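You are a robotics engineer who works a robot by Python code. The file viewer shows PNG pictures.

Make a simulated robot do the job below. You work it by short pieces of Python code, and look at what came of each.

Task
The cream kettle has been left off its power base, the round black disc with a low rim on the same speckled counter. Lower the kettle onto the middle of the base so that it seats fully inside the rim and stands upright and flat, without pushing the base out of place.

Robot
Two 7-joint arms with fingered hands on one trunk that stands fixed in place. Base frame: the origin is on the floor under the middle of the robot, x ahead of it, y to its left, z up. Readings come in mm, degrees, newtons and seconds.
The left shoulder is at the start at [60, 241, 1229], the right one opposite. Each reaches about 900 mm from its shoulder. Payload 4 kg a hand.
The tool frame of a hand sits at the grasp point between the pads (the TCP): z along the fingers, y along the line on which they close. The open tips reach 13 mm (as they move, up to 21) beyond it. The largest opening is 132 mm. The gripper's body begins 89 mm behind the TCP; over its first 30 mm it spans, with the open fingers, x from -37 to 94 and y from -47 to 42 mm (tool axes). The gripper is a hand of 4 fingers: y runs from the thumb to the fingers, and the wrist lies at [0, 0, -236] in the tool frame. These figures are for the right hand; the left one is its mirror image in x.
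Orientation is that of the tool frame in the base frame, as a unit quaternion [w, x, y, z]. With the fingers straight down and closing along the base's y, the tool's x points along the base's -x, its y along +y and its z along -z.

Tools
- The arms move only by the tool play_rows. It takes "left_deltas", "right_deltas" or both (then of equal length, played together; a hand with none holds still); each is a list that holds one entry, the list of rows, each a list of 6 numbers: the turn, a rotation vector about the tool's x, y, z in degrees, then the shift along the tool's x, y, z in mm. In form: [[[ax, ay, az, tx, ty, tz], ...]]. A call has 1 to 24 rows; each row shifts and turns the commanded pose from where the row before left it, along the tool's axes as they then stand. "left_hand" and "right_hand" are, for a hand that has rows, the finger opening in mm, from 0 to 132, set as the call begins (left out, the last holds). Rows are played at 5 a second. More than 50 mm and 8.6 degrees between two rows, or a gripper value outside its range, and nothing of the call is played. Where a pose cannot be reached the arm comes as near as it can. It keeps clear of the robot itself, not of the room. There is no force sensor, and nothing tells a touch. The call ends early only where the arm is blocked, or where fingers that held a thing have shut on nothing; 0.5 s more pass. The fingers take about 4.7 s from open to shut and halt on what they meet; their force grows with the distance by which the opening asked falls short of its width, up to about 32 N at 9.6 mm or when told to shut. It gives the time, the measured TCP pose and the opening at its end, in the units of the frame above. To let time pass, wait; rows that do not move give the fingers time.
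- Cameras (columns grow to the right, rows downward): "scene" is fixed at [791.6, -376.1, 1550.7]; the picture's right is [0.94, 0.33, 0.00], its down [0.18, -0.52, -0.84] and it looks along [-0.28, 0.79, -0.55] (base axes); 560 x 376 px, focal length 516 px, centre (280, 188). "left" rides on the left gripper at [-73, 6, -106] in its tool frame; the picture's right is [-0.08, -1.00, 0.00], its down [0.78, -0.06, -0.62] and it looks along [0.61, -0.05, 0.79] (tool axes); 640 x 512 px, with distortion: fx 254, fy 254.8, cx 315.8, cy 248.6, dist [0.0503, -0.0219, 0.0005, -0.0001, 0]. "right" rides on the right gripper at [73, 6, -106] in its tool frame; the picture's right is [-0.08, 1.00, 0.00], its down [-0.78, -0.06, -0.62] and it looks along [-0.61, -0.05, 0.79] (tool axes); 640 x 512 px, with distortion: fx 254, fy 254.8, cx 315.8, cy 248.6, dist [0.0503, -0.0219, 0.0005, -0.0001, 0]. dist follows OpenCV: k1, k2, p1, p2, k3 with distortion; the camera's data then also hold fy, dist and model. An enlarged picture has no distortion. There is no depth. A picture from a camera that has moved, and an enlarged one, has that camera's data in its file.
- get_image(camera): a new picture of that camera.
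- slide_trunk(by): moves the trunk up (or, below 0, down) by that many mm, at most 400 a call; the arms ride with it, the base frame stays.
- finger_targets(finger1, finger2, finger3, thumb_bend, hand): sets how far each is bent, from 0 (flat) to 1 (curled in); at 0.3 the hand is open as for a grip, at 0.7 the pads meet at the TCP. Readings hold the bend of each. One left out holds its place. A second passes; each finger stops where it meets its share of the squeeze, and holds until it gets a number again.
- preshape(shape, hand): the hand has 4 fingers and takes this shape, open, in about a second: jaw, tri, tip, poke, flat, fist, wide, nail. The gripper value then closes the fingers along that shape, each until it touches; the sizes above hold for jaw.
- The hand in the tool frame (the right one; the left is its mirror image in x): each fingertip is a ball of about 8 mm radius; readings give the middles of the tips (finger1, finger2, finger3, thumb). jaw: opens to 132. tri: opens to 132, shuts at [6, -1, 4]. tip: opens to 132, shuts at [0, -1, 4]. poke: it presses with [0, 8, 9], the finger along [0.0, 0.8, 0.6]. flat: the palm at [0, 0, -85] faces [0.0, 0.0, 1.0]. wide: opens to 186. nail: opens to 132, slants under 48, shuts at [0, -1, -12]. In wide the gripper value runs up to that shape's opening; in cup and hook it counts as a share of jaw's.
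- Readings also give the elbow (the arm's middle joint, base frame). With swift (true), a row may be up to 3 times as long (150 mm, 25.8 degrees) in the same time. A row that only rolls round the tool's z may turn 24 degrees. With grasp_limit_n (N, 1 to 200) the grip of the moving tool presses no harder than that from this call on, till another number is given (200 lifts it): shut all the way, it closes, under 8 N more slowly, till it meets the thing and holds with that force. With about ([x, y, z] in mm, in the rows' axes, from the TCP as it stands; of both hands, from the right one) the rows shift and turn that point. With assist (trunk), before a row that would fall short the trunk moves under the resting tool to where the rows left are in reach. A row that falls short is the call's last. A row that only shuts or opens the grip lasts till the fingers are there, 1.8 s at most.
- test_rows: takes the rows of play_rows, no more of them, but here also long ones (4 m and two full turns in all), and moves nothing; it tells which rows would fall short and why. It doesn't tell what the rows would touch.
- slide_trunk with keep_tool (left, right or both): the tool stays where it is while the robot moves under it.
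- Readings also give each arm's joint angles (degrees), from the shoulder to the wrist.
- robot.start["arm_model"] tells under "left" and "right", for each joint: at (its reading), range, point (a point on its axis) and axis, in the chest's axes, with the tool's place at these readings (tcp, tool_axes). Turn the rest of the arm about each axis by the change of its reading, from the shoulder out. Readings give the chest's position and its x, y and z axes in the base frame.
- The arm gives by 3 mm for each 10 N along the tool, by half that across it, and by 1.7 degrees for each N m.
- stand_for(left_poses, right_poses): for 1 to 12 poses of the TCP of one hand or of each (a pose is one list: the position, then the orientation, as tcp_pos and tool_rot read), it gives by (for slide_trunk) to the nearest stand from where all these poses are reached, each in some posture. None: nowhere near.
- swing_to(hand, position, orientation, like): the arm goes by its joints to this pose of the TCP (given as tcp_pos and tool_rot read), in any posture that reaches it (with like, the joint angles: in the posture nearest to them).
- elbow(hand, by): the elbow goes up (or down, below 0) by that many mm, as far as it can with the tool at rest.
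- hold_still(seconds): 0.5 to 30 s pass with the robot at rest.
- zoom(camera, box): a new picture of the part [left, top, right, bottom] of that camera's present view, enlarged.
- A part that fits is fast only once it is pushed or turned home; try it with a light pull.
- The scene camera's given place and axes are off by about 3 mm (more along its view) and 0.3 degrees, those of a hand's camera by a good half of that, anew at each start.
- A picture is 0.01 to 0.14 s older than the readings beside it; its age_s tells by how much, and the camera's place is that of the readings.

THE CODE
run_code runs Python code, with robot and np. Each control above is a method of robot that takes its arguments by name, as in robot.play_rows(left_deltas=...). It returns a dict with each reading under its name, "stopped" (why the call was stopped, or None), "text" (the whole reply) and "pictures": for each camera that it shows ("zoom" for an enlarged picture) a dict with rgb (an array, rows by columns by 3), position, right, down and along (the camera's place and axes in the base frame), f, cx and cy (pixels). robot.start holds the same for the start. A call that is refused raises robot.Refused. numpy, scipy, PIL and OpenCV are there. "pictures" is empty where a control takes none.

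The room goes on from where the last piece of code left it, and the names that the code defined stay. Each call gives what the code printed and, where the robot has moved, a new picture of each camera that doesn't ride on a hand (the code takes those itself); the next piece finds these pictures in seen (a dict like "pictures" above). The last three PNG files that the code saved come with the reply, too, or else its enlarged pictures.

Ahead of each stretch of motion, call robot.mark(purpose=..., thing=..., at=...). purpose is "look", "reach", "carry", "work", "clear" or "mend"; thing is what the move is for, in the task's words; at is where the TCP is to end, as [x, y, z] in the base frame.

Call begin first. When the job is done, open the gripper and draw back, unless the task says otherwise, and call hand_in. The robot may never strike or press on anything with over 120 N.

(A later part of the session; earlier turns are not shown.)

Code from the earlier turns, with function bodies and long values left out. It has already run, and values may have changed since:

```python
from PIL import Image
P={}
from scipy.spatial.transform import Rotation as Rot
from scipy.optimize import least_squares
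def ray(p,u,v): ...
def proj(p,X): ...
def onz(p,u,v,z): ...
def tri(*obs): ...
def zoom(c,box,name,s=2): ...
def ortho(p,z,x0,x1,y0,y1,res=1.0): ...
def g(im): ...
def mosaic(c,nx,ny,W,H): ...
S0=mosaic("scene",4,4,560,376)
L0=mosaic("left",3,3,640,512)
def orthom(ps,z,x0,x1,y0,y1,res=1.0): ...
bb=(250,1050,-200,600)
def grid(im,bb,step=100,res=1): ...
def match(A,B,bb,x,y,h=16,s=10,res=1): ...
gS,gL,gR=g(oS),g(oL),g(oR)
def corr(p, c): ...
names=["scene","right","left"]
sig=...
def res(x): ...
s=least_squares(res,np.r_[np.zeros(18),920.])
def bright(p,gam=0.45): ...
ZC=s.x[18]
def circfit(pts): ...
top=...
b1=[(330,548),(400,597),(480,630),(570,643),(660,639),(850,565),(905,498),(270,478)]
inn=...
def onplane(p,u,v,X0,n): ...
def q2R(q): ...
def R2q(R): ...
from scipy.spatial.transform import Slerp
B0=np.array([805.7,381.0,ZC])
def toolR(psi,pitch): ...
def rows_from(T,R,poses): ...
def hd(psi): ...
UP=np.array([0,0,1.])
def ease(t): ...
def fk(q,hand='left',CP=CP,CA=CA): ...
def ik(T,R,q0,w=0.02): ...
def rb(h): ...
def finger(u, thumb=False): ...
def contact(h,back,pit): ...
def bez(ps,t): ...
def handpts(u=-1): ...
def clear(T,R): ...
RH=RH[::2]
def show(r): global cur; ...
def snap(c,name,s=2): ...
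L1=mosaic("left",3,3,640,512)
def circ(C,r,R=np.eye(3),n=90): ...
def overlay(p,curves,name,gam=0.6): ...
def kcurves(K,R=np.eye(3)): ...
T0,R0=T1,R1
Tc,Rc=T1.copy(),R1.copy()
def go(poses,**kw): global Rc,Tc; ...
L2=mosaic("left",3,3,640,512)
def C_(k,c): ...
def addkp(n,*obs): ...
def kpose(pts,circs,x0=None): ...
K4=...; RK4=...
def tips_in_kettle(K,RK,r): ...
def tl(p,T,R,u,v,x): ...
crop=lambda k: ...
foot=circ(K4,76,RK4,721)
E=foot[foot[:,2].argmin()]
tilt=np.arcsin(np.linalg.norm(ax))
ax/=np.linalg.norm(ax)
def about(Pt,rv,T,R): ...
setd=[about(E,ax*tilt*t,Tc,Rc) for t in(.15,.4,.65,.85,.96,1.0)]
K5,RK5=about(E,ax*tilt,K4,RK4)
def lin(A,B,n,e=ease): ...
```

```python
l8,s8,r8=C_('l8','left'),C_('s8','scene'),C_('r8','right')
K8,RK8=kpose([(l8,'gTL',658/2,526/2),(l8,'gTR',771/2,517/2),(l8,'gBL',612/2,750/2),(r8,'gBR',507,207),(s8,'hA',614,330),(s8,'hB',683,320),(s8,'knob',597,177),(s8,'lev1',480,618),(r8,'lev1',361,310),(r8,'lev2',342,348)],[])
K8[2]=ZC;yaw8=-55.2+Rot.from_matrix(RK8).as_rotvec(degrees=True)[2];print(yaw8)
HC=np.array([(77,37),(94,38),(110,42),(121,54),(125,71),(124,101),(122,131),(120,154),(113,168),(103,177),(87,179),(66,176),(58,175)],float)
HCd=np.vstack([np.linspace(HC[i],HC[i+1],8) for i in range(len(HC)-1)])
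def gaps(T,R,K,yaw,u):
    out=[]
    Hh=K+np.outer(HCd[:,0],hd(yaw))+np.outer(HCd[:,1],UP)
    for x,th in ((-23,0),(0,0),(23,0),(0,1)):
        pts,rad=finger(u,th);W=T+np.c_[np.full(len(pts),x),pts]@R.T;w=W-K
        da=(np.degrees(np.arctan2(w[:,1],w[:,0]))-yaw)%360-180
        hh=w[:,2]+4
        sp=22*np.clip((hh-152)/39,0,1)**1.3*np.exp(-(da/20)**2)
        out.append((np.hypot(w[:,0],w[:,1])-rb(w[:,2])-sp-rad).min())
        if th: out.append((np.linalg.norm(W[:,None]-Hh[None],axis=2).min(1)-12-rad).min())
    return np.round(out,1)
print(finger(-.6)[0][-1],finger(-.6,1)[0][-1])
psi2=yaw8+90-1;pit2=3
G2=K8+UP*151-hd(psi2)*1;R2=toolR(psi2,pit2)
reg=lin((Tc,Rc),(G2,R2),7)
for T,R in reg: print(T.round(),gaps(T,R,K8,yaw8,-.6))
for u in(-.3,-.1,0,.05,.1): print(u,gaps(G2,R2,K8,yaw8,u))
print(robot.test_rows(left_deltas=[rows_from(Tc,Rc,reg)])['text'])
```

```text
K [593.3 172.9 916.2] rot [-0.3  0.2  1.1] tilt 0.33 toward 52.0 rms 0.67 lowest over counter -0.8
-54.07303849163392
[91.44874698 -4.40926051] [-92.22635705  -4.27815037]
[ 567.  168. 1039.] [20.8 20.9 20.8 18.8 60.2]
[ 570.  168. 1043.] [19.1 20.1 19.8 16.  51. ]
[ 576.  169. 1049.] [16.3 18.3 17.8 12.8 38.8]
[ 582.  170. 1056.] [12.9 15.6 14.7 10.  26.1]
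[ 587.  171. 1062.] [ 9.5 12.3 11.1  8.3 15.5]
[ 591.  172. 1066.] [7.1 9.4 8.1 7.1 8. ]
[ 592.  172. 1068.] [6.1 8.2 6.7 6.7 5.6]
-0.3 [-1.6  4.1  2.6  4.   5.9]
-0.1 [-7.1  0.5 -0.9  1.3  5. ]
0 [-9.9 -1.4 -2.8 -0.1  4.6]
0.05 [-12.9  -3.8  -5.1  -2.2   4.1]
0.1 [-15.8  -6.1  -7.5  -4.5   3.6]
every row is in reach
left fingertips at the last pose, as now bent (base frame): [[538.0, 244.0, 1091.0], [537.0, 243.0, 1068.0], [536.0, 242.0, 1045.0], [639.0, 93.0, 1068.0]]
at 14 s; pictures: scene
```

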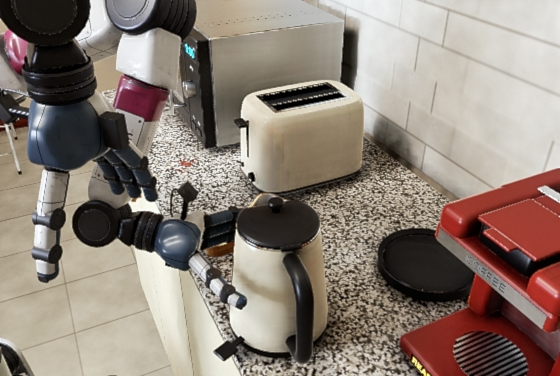

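```python
rb0=rb
for off in (0,3):
    rb=lambda h:rb0(h)-off
    for b in (0,2,4,6,8): print(off,b,*contact(151,b,3))
rb=rb0
```

```text
0 0 [(1.8, 18.0, 175.0), (1.8, 20.0, 152.0), (1.7, 23.0, 129.0), (1.6, 23.0, 153.0)] [24. 22. 20.]
0 2 [(1.8, 17.0, 175.0), (1.8, 19.0, 152.0), (1.8, 22.0, 129.0), (1.7, 22.0, 152.0)] [26. 24. 22.]
0 4 [(1.9, 16.0, 175.0), (1.9, 18.0, 152.0), (1.8, 21.0, 129.0), (1.8, 21.0, 152.0)] [28. 26. 24.]
0 6 [(1.9, 18.0, 175.0), (1.9, 19.0, 152.0), (1.9, 20.0, 129.0), (2.7, 5.0, 151.0)] [30. 28. 26.]
0 8 [(2.5, 9.0, 174.0), (2.5, 10.0, 151.0), (1.9, 21.0, 129.0), (2.8, 5.0, 151.0)] [32. 30. 28.]
3 0 [(1.8, 16.0, 175.0), (1.8, 17.0, 152.0), (1.8, 18.0, 129.0), (1.7, 21.0, 152.0)] [27. 25. 23.]
3 2 [(1.9, 15.0, 175.0), (1.9, 16.0, 152.0), (1.9, 17.0, 129.0), (1.8, 20.0, 152.0)] [29. 27. 25.]
3 4 [(2.5, 5.0, 174.0), (1.9, 17.0, 152.0), (1.9, 18.0, 129.0), (2.7, 3.0, 151.0)] [31. 29. 27.]
3 6 [(2.6, 5.0, 174.0), (2.5, 8.0, 151.0), (2.5, 10.0, 128.0), (2.8, 3.0, 151.0)] [33. 31. 29.]
3 8 [(2.7, 5.0, 174.0), (2.6, 8.0, 151.0), (2.6, 10.0, 128.0), (2.8, 3.0, 151.0)] [35. 33. 31.]
at 14 s; pictures: none, as the robot has not moved
```

```python
G2=K8+UP*151-hd(psi2)*2.5
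go(lin((Tc,Rc),(G2,R2),7))
snap("left","l9");zoom("scene",[130,150,400,376],"s9");zoom("right",[400,200,500,310],"r9");
```

```text
{'stopped': None, 'time_s': 15.9, 'left_tcp_pos': [591.2, 170.9, 1066.8], 'left_tool_rot': [0.656, -0.218, 0.692, 0.206], 'left_grip_width': 161.7, 'left_shape': 'wide', 'left_bend': [0.15, 0.15, 0.16, 0.04], 'left_fingertips': [[-22.7, 90.4, -4.6], [0.5, 89.7, -4.9], [23.0, 88.8, -4.1], [-0.7, -92.0, -6.9]], 'left_joint angles': [119.5, -6.8, 31.6, 111.6, 52.7, 102.5, 68.9], 'left_elbow': [374.6, 187.5, 1361.7], "left joints allow a turn about the tool's z of": [50.0, -110.0], 'chest position': [40.3, -0.7, 1228.7]}
cmd [ 591.3  171.5 1067.6] err [-0.1 -0.6 -0.8] [-0.09  0.03 -0.  ]
at 16 s; pictures: scene, l9.png, s9.png, r9.png
```

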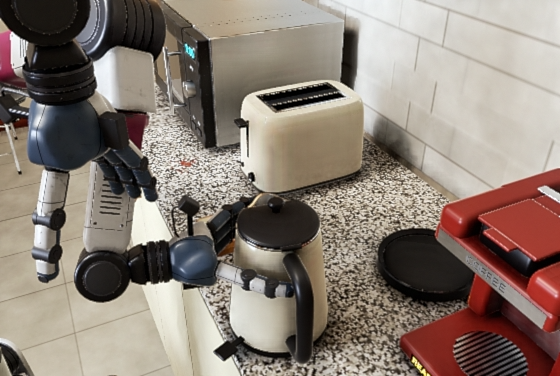

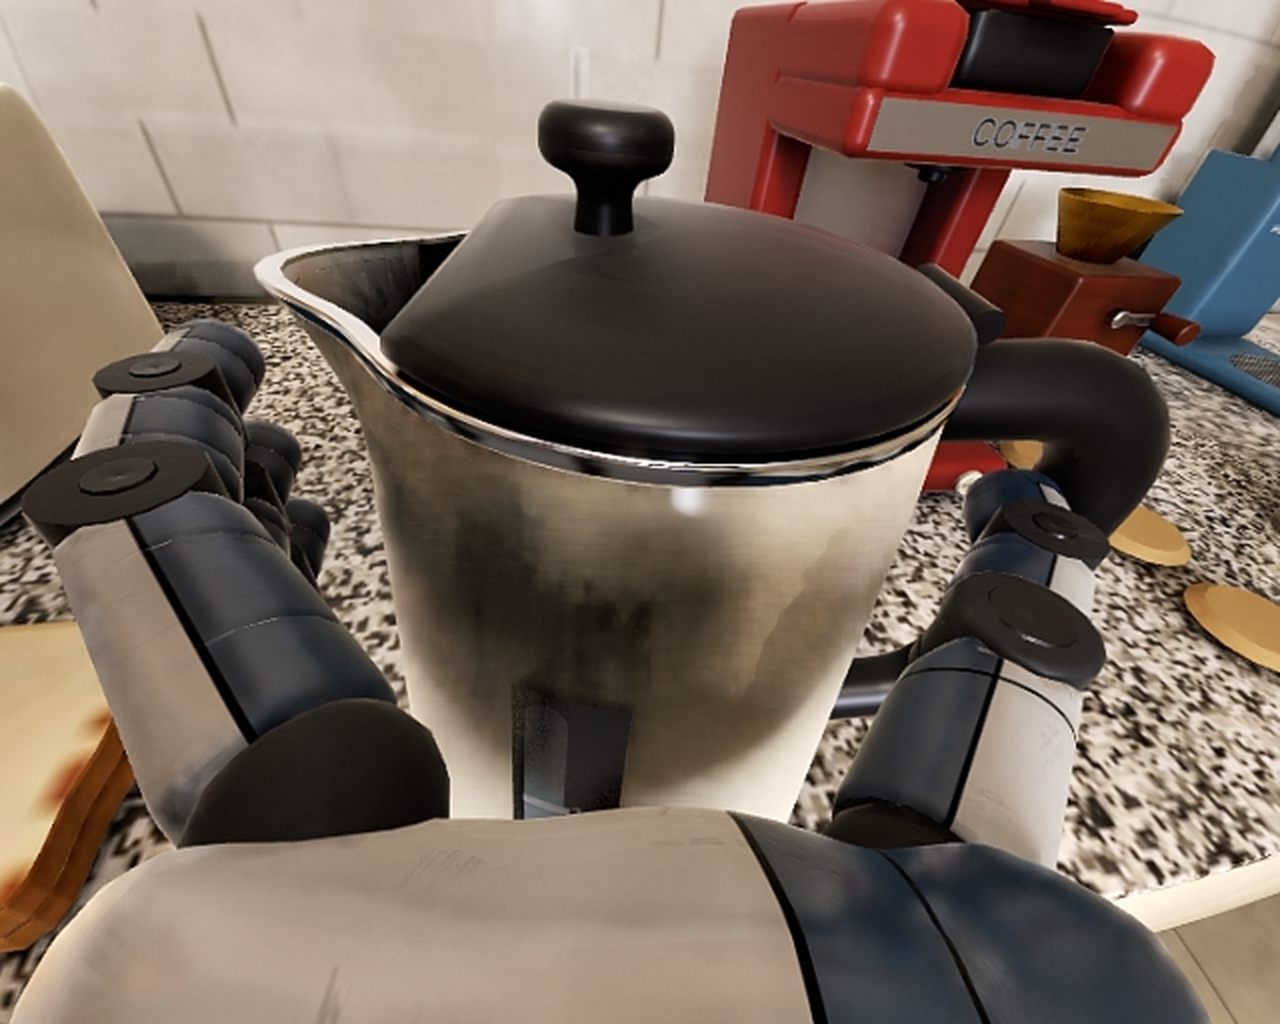

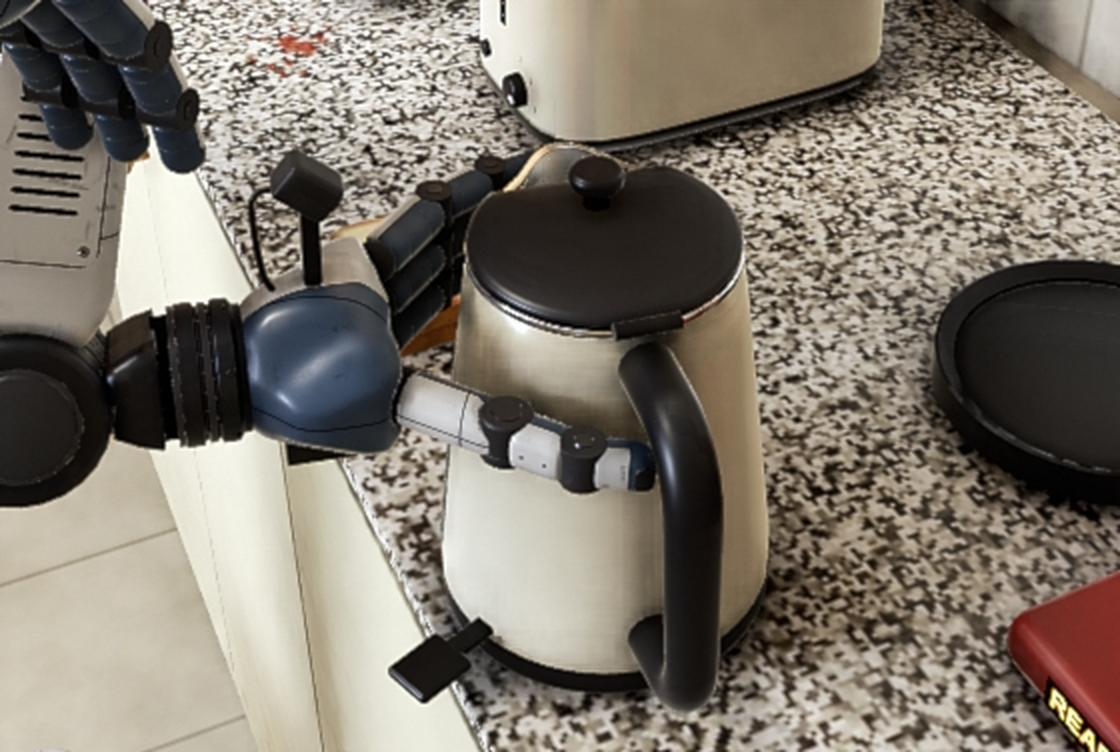

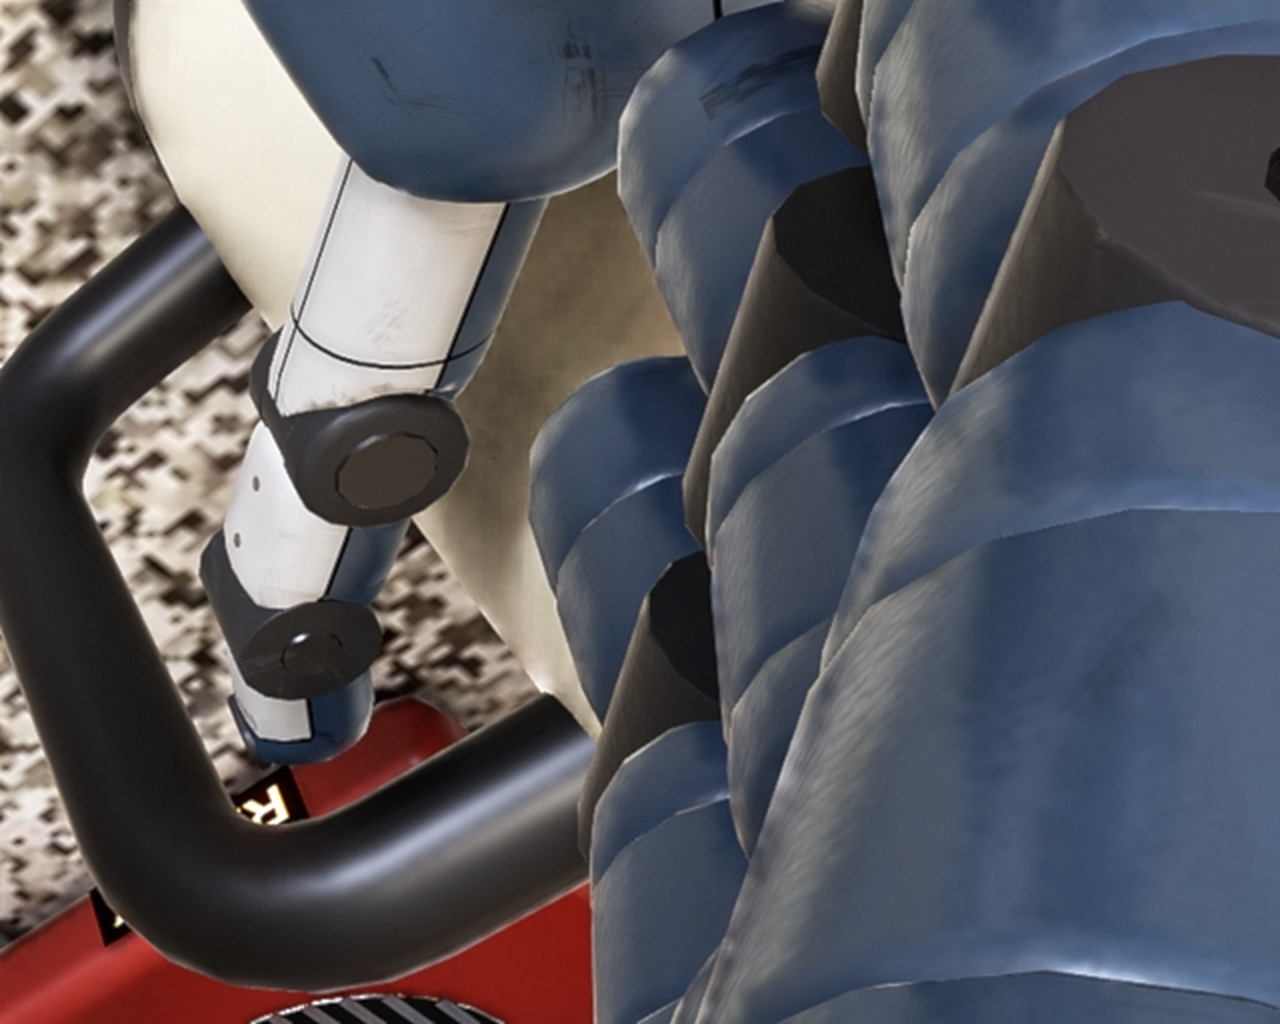

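```python
zoom("left",[110,30,600,422],"l9z");zoom("scene",[200,185,360,292],"s9a");zoom("scene",[200,269,360,376],"s9b")
go([(Tc,Rc)]*2,left_hand=0)
snap("left","l10");zoom("scene",[130,150,400,376],"s10");zoom("right",[400,200,500,310],"r10");
```

```text
{'stopped': None, 'time_s': 18.6, 'left_tcp_pos': [591.0, 169.8, 1066.8], 'left_tool_rot': [0.656, -0.217, 0.693, 0.205], 'left_grip_width': 118.8, 'left_shape': 'wide', 'left_bend': [0.36, 0.34, 0.33, 0.34], 'left_fingertips': [[-23.3, 65.0, 4.3], [-0.8, 66.9, 4.8], [23.2, 68.9, 5.5], [0.2, -69.0, 4.4]], 'left_joint angles': [119.7, -6.7, 31.7, 111.9, 52.5, 102.4, 68.9], 'left_elbow': [374.6, 187.5, 1361.7], "left joints allow a turn about the tool's z of": [50.0, -110.0], 'chest position': [40.0, -0.7, 1228.7]}
cmd [ 591.3  171.5 1067.6] err [-0.3 -1.7 -0.8] [-0.11  0.11 -0.18]
at 19 s; pictures: scene, l10.png, s10.png, r10.png
```

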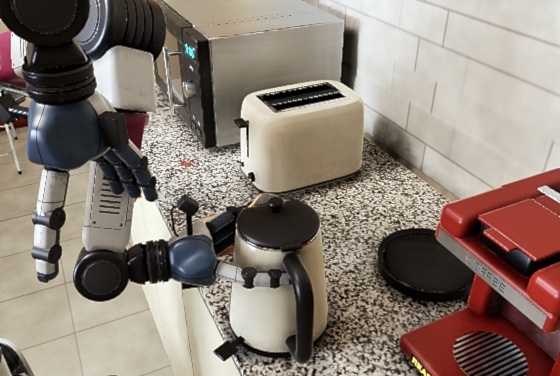

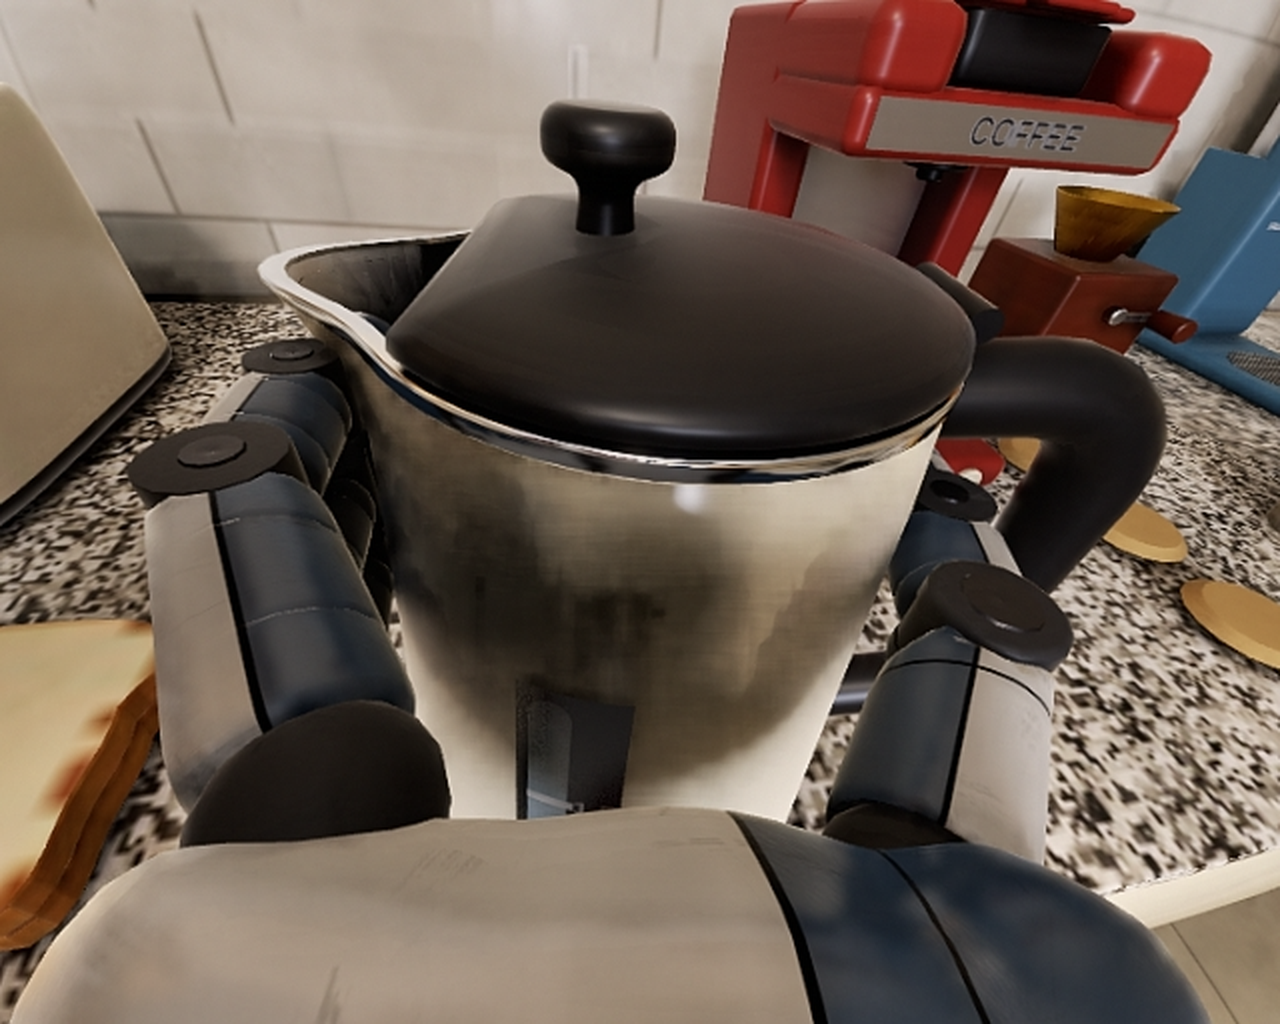

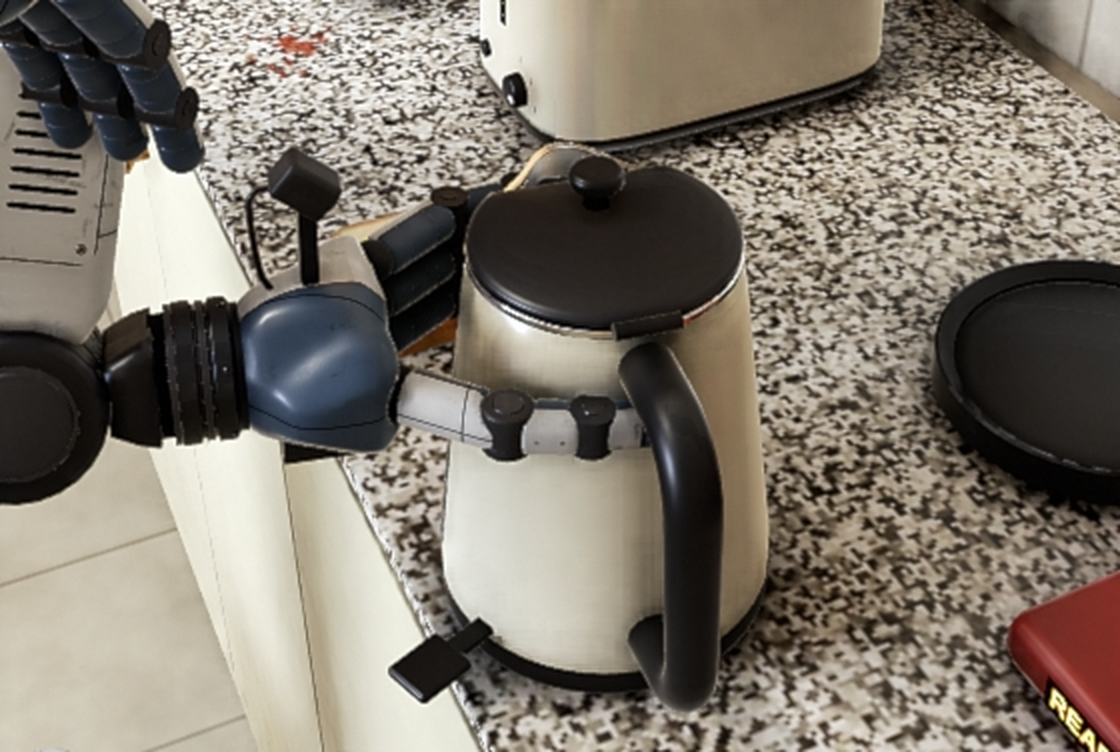

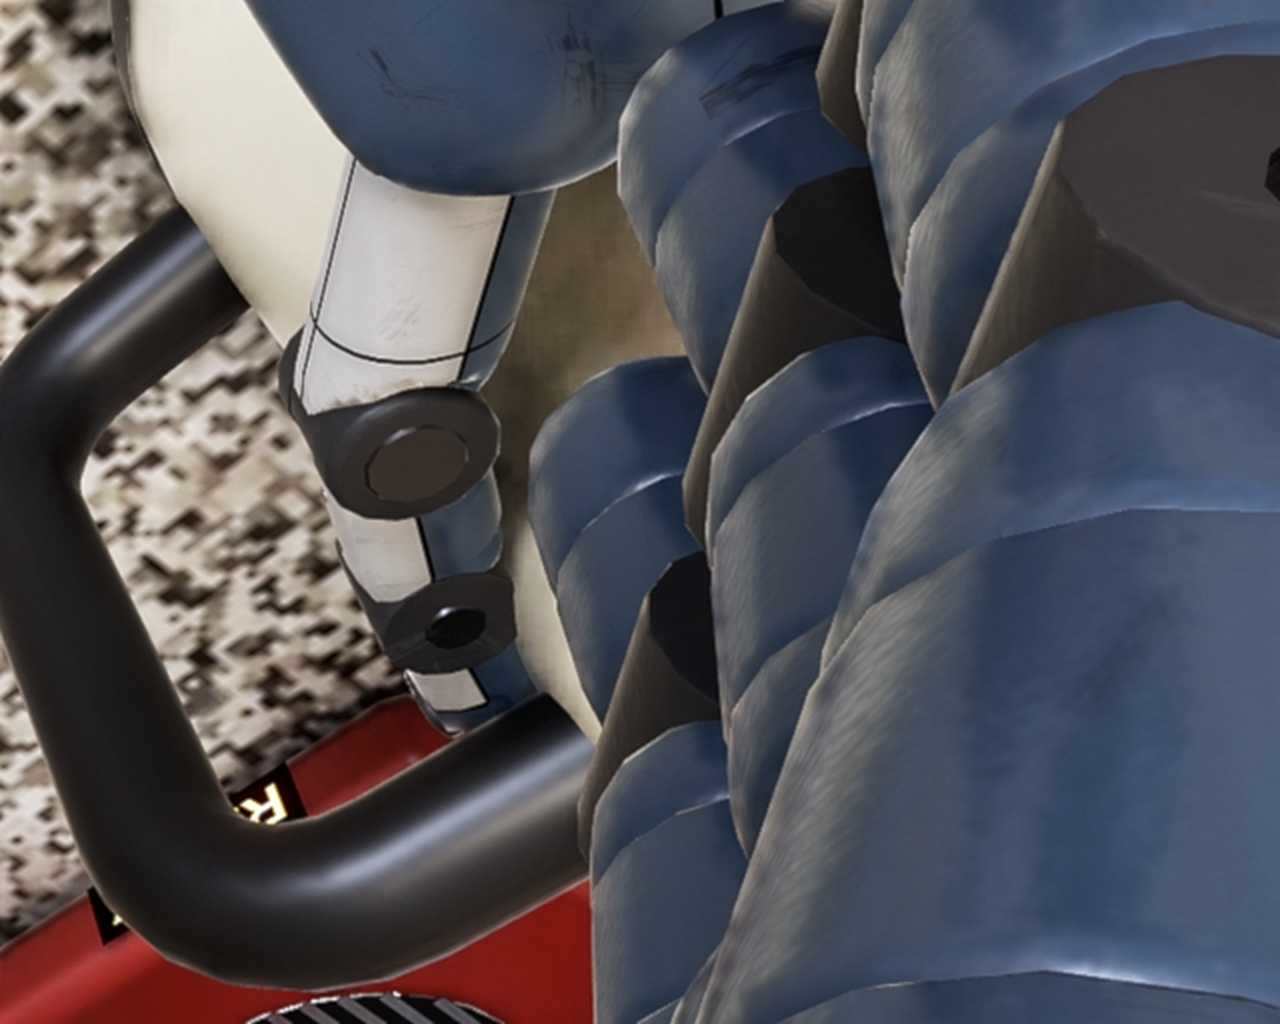

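```python
Tg,Rg=np.array(cur['left_tcp_pos']),q2R(cur['left_tool_rot'])
zoom("left",[110,30,600,422],"l10z")
robot.mark(purpose="carry",thing="cream kettle",at=[float(v) for v in B0+UP*165])
lift=[(G2+UP*d,toolR(psi2-a,pit2)) for d,a in((2,0),(6,0),(12,0.5),(19,2),(25,4))]
print(robot.test_rows(left_deltas=[rows_from(Tc,Rc,lift)])['text'].split('\n')[0])
go(lift)
snap("left","l11");zoom("scene",[130,150,400,376],"s11");zoom("right",[350,130,550,290],"r11");
```

```text
every row is in reach
{'stopped': None, 'time_s': 20.1, 'left_tcp_pos': [591.6, 172.3, 1092.3], 'left_tool_rot': [0.66, -0.194, 0.702, 0.186], 'left_grip_width': 118.7, 'left_shape': 'wide', 'left_bend': [0.36, 0.34, 0.33, 0.34], 'left_fingertips': [[-23.3, 65.0, 4.3], [-0.8, 66.9, 4.8], [23.2, 68.9, 5.5], [0.2, -69.0, 4.4]], 'left_joint angles': [124.4, -4.8, 31.9, 116.5, 49.8, 100.2, 67.9], 'left_elbow': [361.0, 195.9, 1388.4], "left joints allow a turn about the tool's z of": [50.0, -120.0], 'chest position': [41.2, -0.1, 1227.9]}
cmd [ 591.3  171.5 1092.6] err [ 0.3  0.8 -0.3] [0.02 0.54 0.24]
at 20 s; pictures: scene, l11.png, s11.png, r11.png
```

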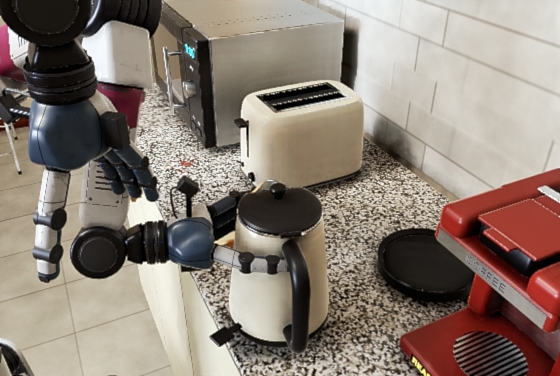

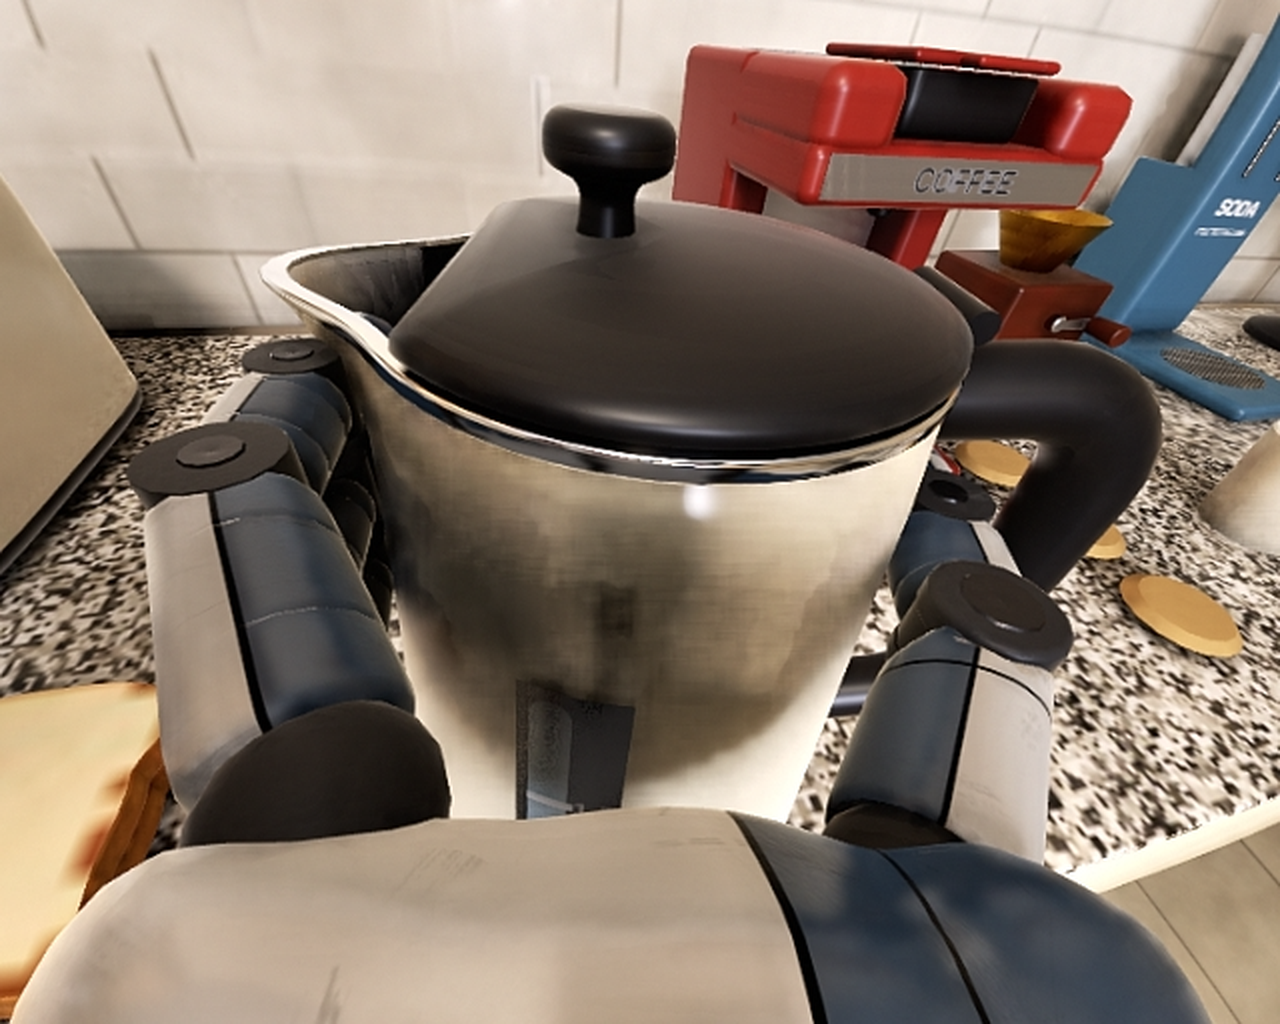

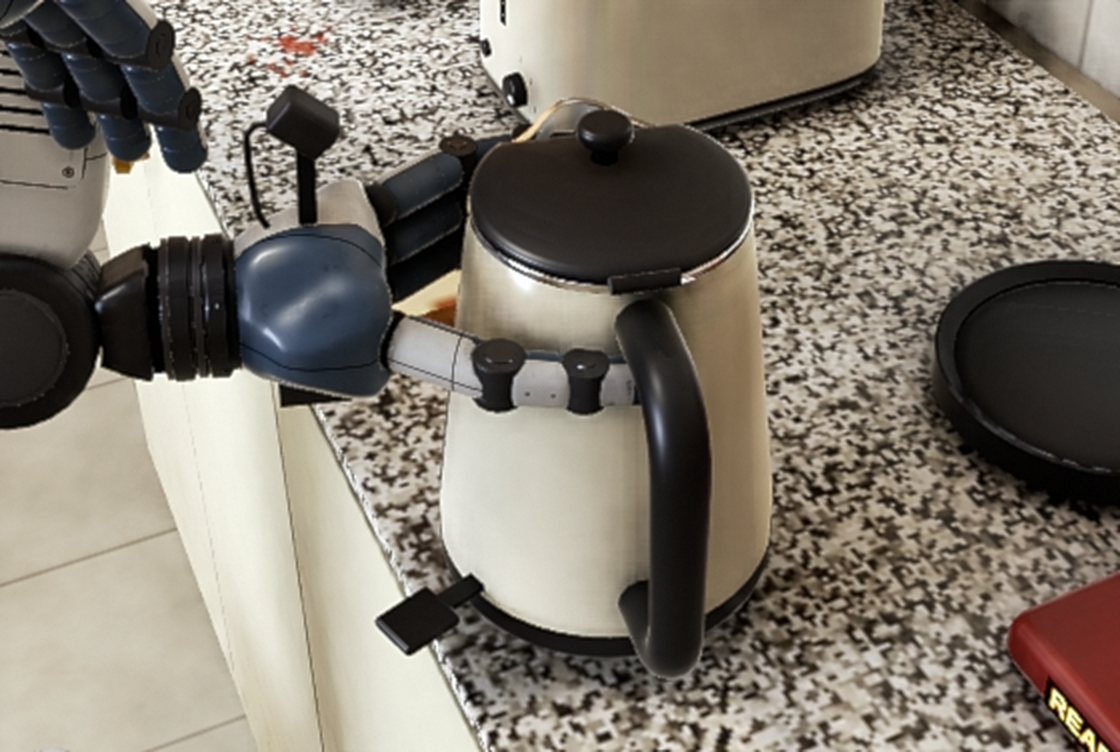

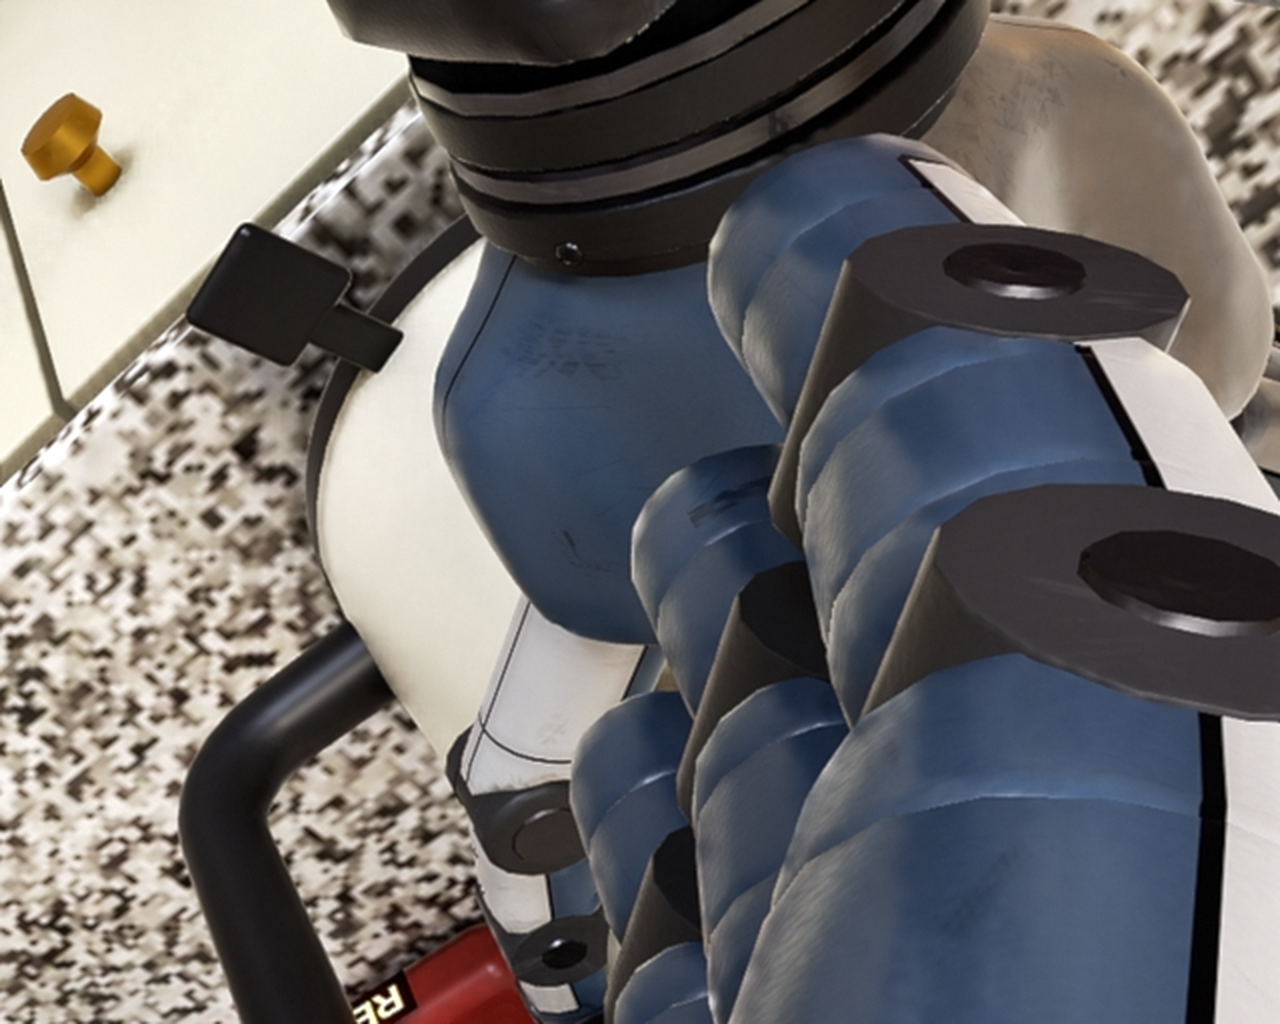

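```python
views={'S':('scene',S0),'R':('right',R0 if isinstance(R0,list) else None),'L':('left',L0),'L1':('left',L1),'L2':('left',L2)}
base={'S':P['scene'],'R':P['right'],'L':P['left'],'L1':P['l1'],'L2':P['l2']}
GG={'S':gS,'R':gR,'L':gL,'L1':g(orthom(L1,920,*bb)),'L2':g(orthom(L2,920,*bb))}
M2=[]
ks=list(GG)
for i,a in enumerate(ks):
    for b in ks[i+1:]:
        n0=len(M2)
        for x in range(290,880,25):
            for y in range(-160,570,25):
                m=match(GG[a],GG[b],bb,x,y,s=12)
                if m and m[0]>0.94: M2.append((a,b,ray(base[a],*proj(base[a],[x,y,920])[0])[1],ray(base[b],*proj(base[b],[x+m[1],y+m[2],920])[0])[1]))
        print(a,b,len(M2)-n0)
def camM(p): return np.stack([p['right'],p['down'],p['along']],1)
def cams(x):
    c={n:x[6*i:6*i+6] for i,n in enumerate(names)}
    return {k:corr(base[k],c[views[k][0]]+(x[19+6*j:25+6*j] if k[0]=='L' else 0)) for j,k in enumerate(['L','L1','L2','S','R'])}
def res2(x):
    Cm=cams(x);W={k:camM(Cm[k])@camM(base[k]).T for k in Cm}
    def hit(k,d): d=W[k]@d;o=Cm[k]['position'];return (o+d*(x[18]-o[2])/d[2])[:2]
    r=[(hit(a,da)-hit(b,db))/0.3 for a,b,da,db in M2]
    return np.concatenate(r+[x[6*i:6*i+6]/sig[n] for i,n in enumerate(names)]+[x[19:]/np.tile([.1,.1,.1,.4,.4,.4],3)])
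s2=least_squares(res2,np.r_[s.x,np.zeros(18)],loss='soft_l1',f_scale=2)
print(s2.x.round(2).tolist(),np.median(np.abs(s2.fun[:-36]))*0.3)
CC2={n:s2.x[6*i:6*i+6] for i,n in enumerate(names)};ZC2=s2.x[18]
zb=corr(P['zb1'],CC2['scene']);lb=corr(P['l1b'],CC2['left']+s2.x[25:31])
innL=[(262,2),(215,68),(187,150),(177,235),(188,320),(230,412),(330,530),(470,606),(640,636),(800,617),(940,553),(1045,440),(1100,335),(1119,230),(1105,130),(1065,45)]
topL=[(137,2),(100,90),(86,200),(100,315),(160,440),(270,555),(400,625),(520,657),(640,667),(780,652),(900,607),(1030,520),(1120,410),(1165,300),(1178,180),(1160,75),(1130,5)]
def fit3(obs):
    def f(x): return np.array([np.linalg.norm(onz(p,u,v,x[3])[:2]-x[:2])-x[2] for p,L in obs for u,v in L])
    r=least_squares(f,[805,381,85,935.]);return r.x.round(1),np.abs(r.fun).max().round(2)
print('inner',fit3([(zb,inn),(lb,innL)]));print('top',fit3([(zb,top),(lb,topL)]))
print('foot',circfit([onz(corr(P['zk1'],CC2['scene']),u,v,ZC2) for u,v in b1]))
```

```text
S R 29
S L 32
S L1 62
S L2 11
R L 16
R L1 77
R L2 14
L L1 28
L L2 0
L1 L2 32
[0.36, 0.1, 0.06, -0.75, 5.26, 3.09, 0.03, -0.08, -0.08, 0.13, 0.95, 3.52, 0.12, -0.01, -0.06, -0.29, -0.74, -2.73, 915.62, -0.01, -0.02, -0.08, 0.19, 0.01, 0.07, 0.02, 0.14, 0.06, -0.15, 0.04, -0.04, 0.03, -0.11, -0.01, -0.05, -0.09, -0.09] 0.03450654132032582
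inner (array([807.4, 381.5,  78.7, 931.5]), np.float64(1.1))
top (array([807.5, 381.4,  89.9, 937.3]), np.float64(1.05))
foot (array([606.1, 176. ,  78.9]), np.float64(0.7))
at 20 s; pictures: none, as the robot has not moved
```

```python
psi3=-10
Bh=np.array([806.2,380.8,ZC])
Tend=Bh+UP*(151+33)-hd(psi3)*2.5
N=18;car=[]
for t in np.linspace(0,1,N+1)[1:]:
    e_=ease(t)
    T=bez([Tc,Tc+[20,70,14],Tend+[-85,-45,28],Tend],e_)
    ps=(psi2-4)+(psi3-(psi2-4))*ease(min(1,t*1.25))
    car.append((T,toolR(ps,pit2-0.5*e_)))
for T,R in car:
    hp=T+R[:,2]*2.5-R[:,1]*124;w=T-R[:,2]*236
    print(T.round(),'foot',round(T[2]-151-ZC),'d base',round(np.hypot(*(T-Bh)[:2])),'handle vs machine side/front',round((hp-[785,182,0])@hd(136))-12,round(-(hp-[785,182,0])@hd(46))-12,'wrist-toaster',round((w-[445,506,0])@hd(-48)),'RH',clear(T,R)[3])
tr=robot.test_rows(left_deltas=[rows_from(Tc,Rc,car+[(Tend-UP*20,car[-1][1])])])['text'].split('\n')[0];print(tr)
if tr.startswith('every'):
    go(car)
    snap("left","l12");zoom("scene",[300,90,560,310],"s12");zoom("scene",[355,205,505,306],"s12b");
```

```text
[ 592.  173. 1093.] foot 25 d base 298 handle vs machine side/front 1 159 wrist-toaster 298 RH 77.0
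[ 594.  179. 1094.] foot 26 d base 293 handle vs machine side/front 4 158 wrist-toaster 289 RH 76.0
[ 597.  187. 1096.] foot 28 d base 285 handle vs machine side/front 9 154 wrist-toaster 275 RH 73.0
[ 603.  199. 1098.] foot 31 d base 273 handle vs machine side/front 16 148 wrist-toaster 258 RH 74.0
[ 611.  213. 1101.] foot 33 d base 257 handle vs machine side/front 23 139 wrist-toaster 239 RH 83.0
[ 623.  230. 1104.] foot 36 d base 238 handle vs machine side/front 30 127 wrist-toaster 219 RH 100.0
[ 637.  248. 1107.] foot 40 d base 215 handle vs machine side/front 37 112 wrist-toaster 200 RH 126.0
[ 654.  267. 1110.] foot 42 d base 190 handle vs machine side/front 43 94 wrist-toaster 183 RH 156.0
[ 673.  286. 1112.] foot 45 d base 164 handle vs machine side/front 48 74 wrist-toaster 168 RH 189.0
[ 694.  304. 1114.] foot 46 d base 136 handle vs machine side/front 52 52 wrist-toaster 156 RH 222.0
[ 715.  322. 1114.] foot 46 d base 109 handle vs machine side/front 55 30 wrist-toaster 147 RH 252.0
[ 735.  338. 1113.] foot 46 d base 83 handle vs machine side/front 55 8 wrist-toaster 141 RH 279.0
[ 754.  351. 1111.] foot 44 d base 60 handle vs machine side/front 54 -12 wrist-toaster 139 RH 302.0
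[ 771.  362. 1109.] foot 41 d base 40 handle vs machine side/front 52 -30 wrist-toaster 139 RH 320.0
[ 785.  370. 1106.] foot 38 d base 24 handle vs machine side/front 48 -46 wrist-toaster 142 RH 331.0
[ 795.  376. 1103.] foot 36 d base 12 handle vs machine side/front 45 -57 wrist-toaster 145 RH 340.0
[ 801.  380. 1101.] foot 34 d base 5 handle vs machine side/front 42 -64 wrist-toaster 146 RH 345.0
[ 804.  381. 1101.] foot 33 d base 3 handle vs machine side/front 42 -67 wrist-toaster 147 RH 347.0
every row is in reach
{'stopped': None, 'time_s': 24.2, 'left_tcp_pos': [804.0, 382.5, 1100.2], 'left_tool_rot': [0.69, 0.064, 0.719, -0.057], 'left_grip_width': 118.6, 'left_shape': 'wide', 'left_bend': [0.36, 0.34, 0.33, 0.34], 'left_fingertips': [[-22.5, 63.4, 6.2], [-0.8, 66.9, 4.8], [23.2, 68.9, 5.5], [0.5, -69.2, 6.1]], 'left_joint angles': [118.8, 23.4, -0.8, 77.3, -39.9, 51.8, 104.4], 'left_elbow': [355.1, 377.3, 1339.1], "left joints allow a turn about the tool's z of": [250.0, -250.0], 'chest position': [41.2, 0.3, 1228.4]}
cmd [ 803.7  381.2 1100.6] err [ 0.3  1.3 -0.4] [ 0.34 -0.17  0.18]
at 24 s; pictures: scene, l12.png, s12.png, s12b.png
```

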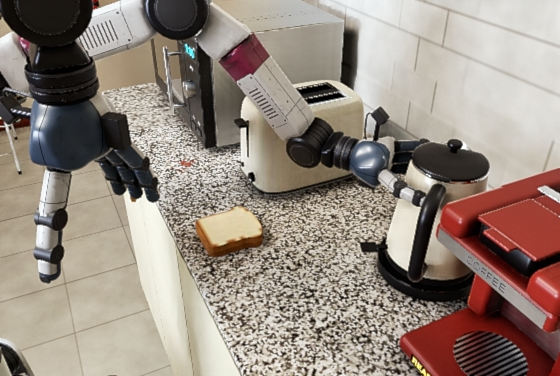

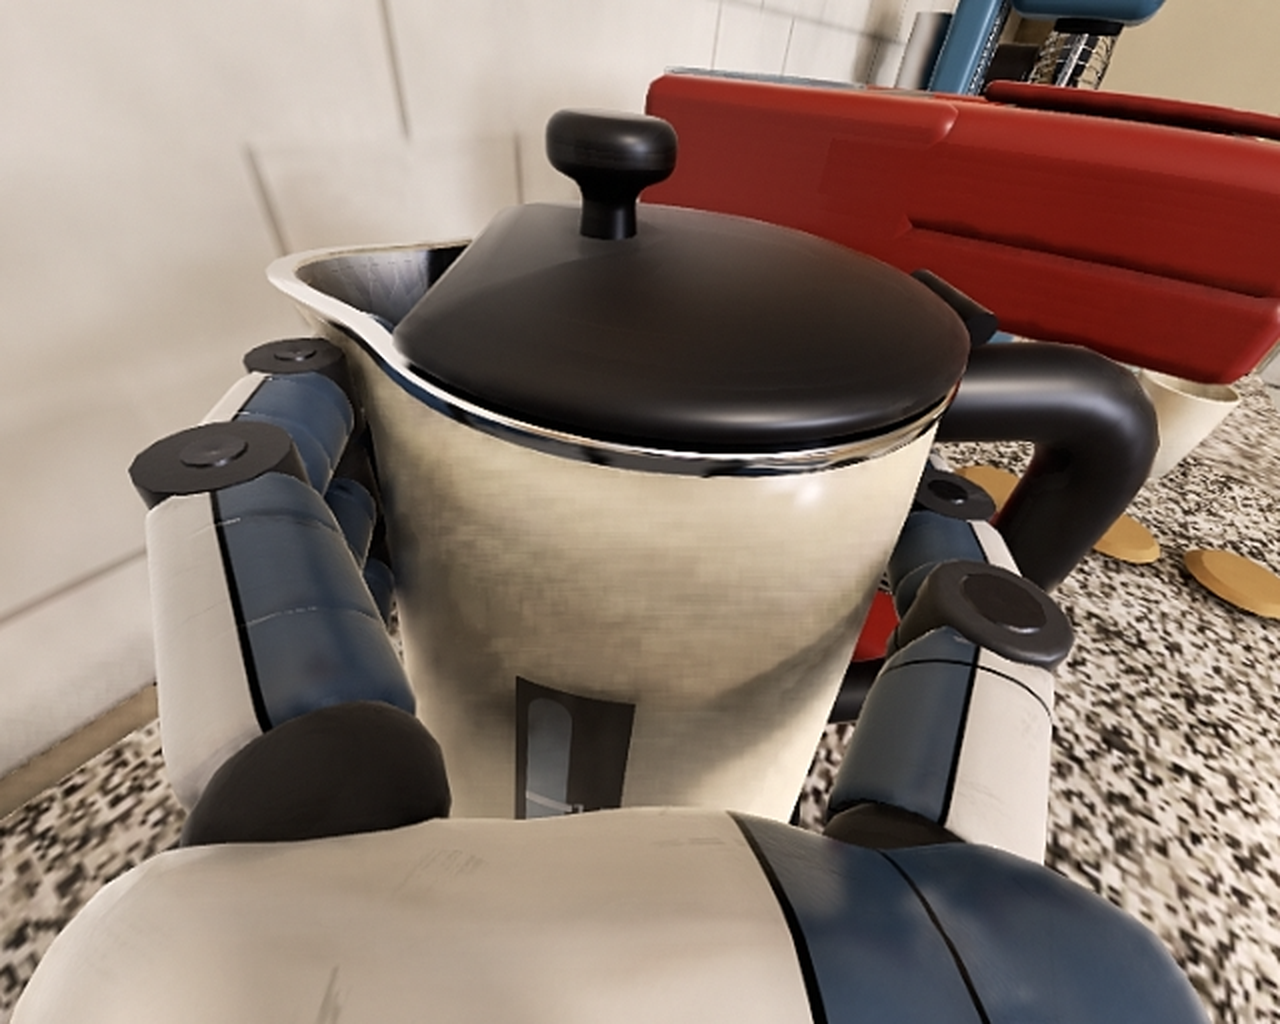

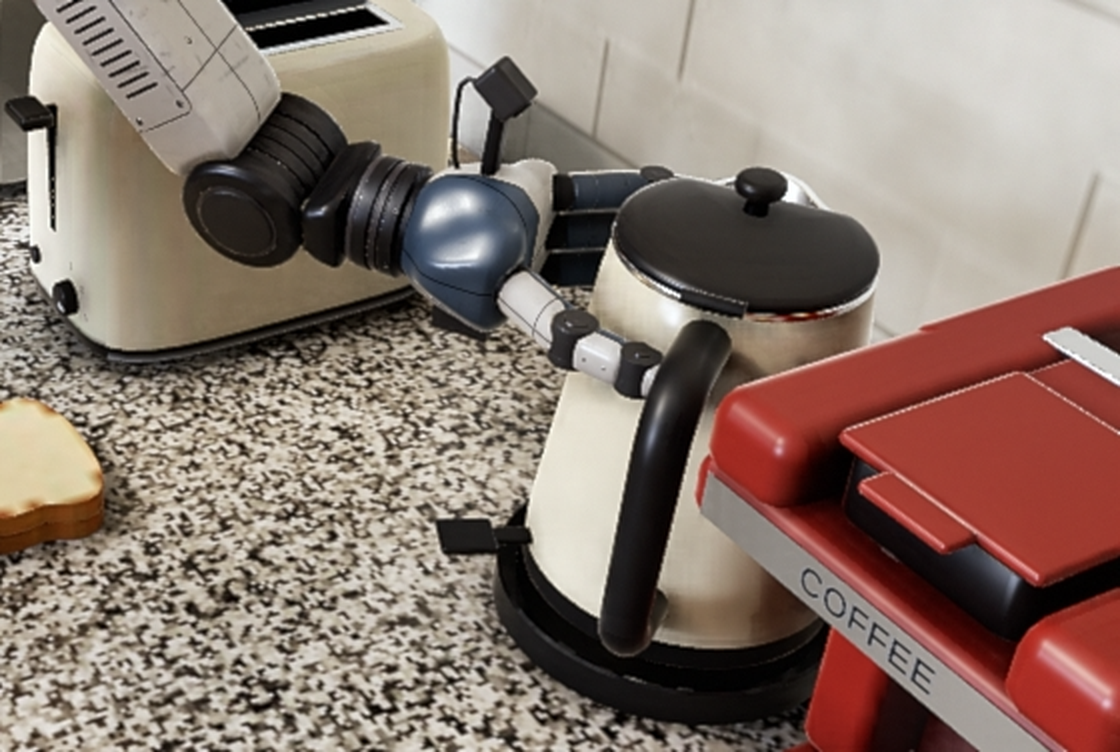

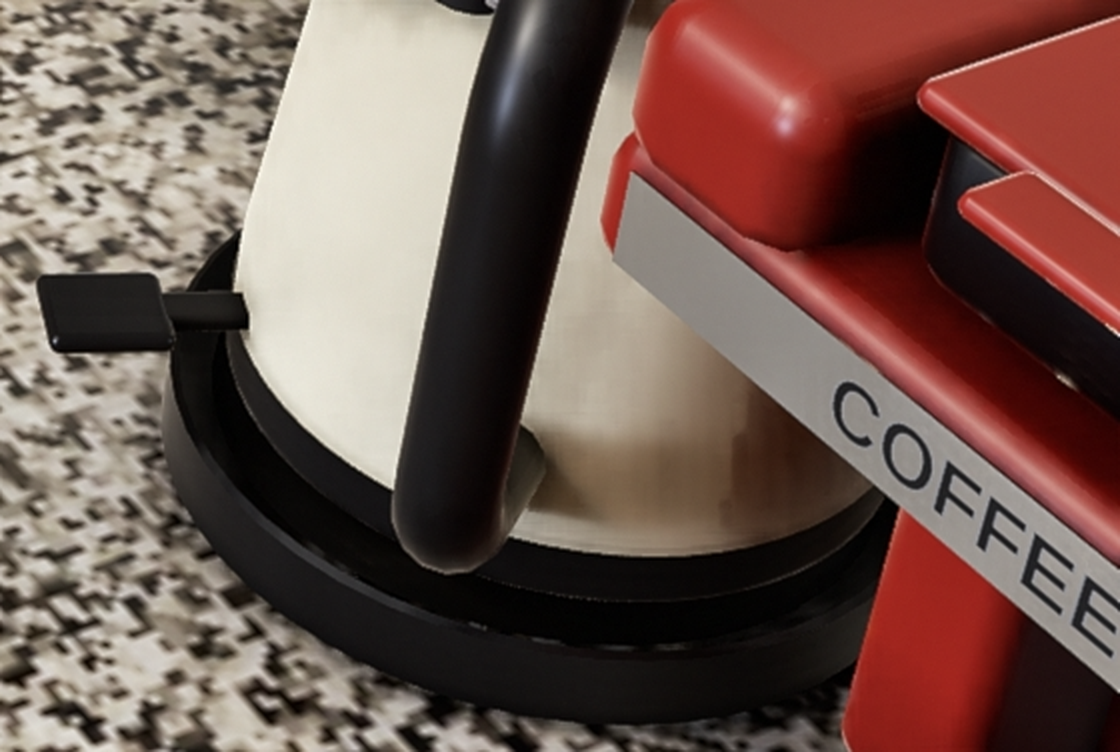

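```python
zoom("left",[110,30,600,422],"l12z");zoom("scene",[395,130,505,204],"s12a")
Image.fromarray(bright(P['l10z'],0.6)).save('a.png');Image.fromarray(bright(P['l12z'],0.6)).save('b.png');Image.fromarray(bright(P['s12a'],0.6)).save('c.png')
```

```text
at 24 s; pictures: a.png, b.png, c.png
```

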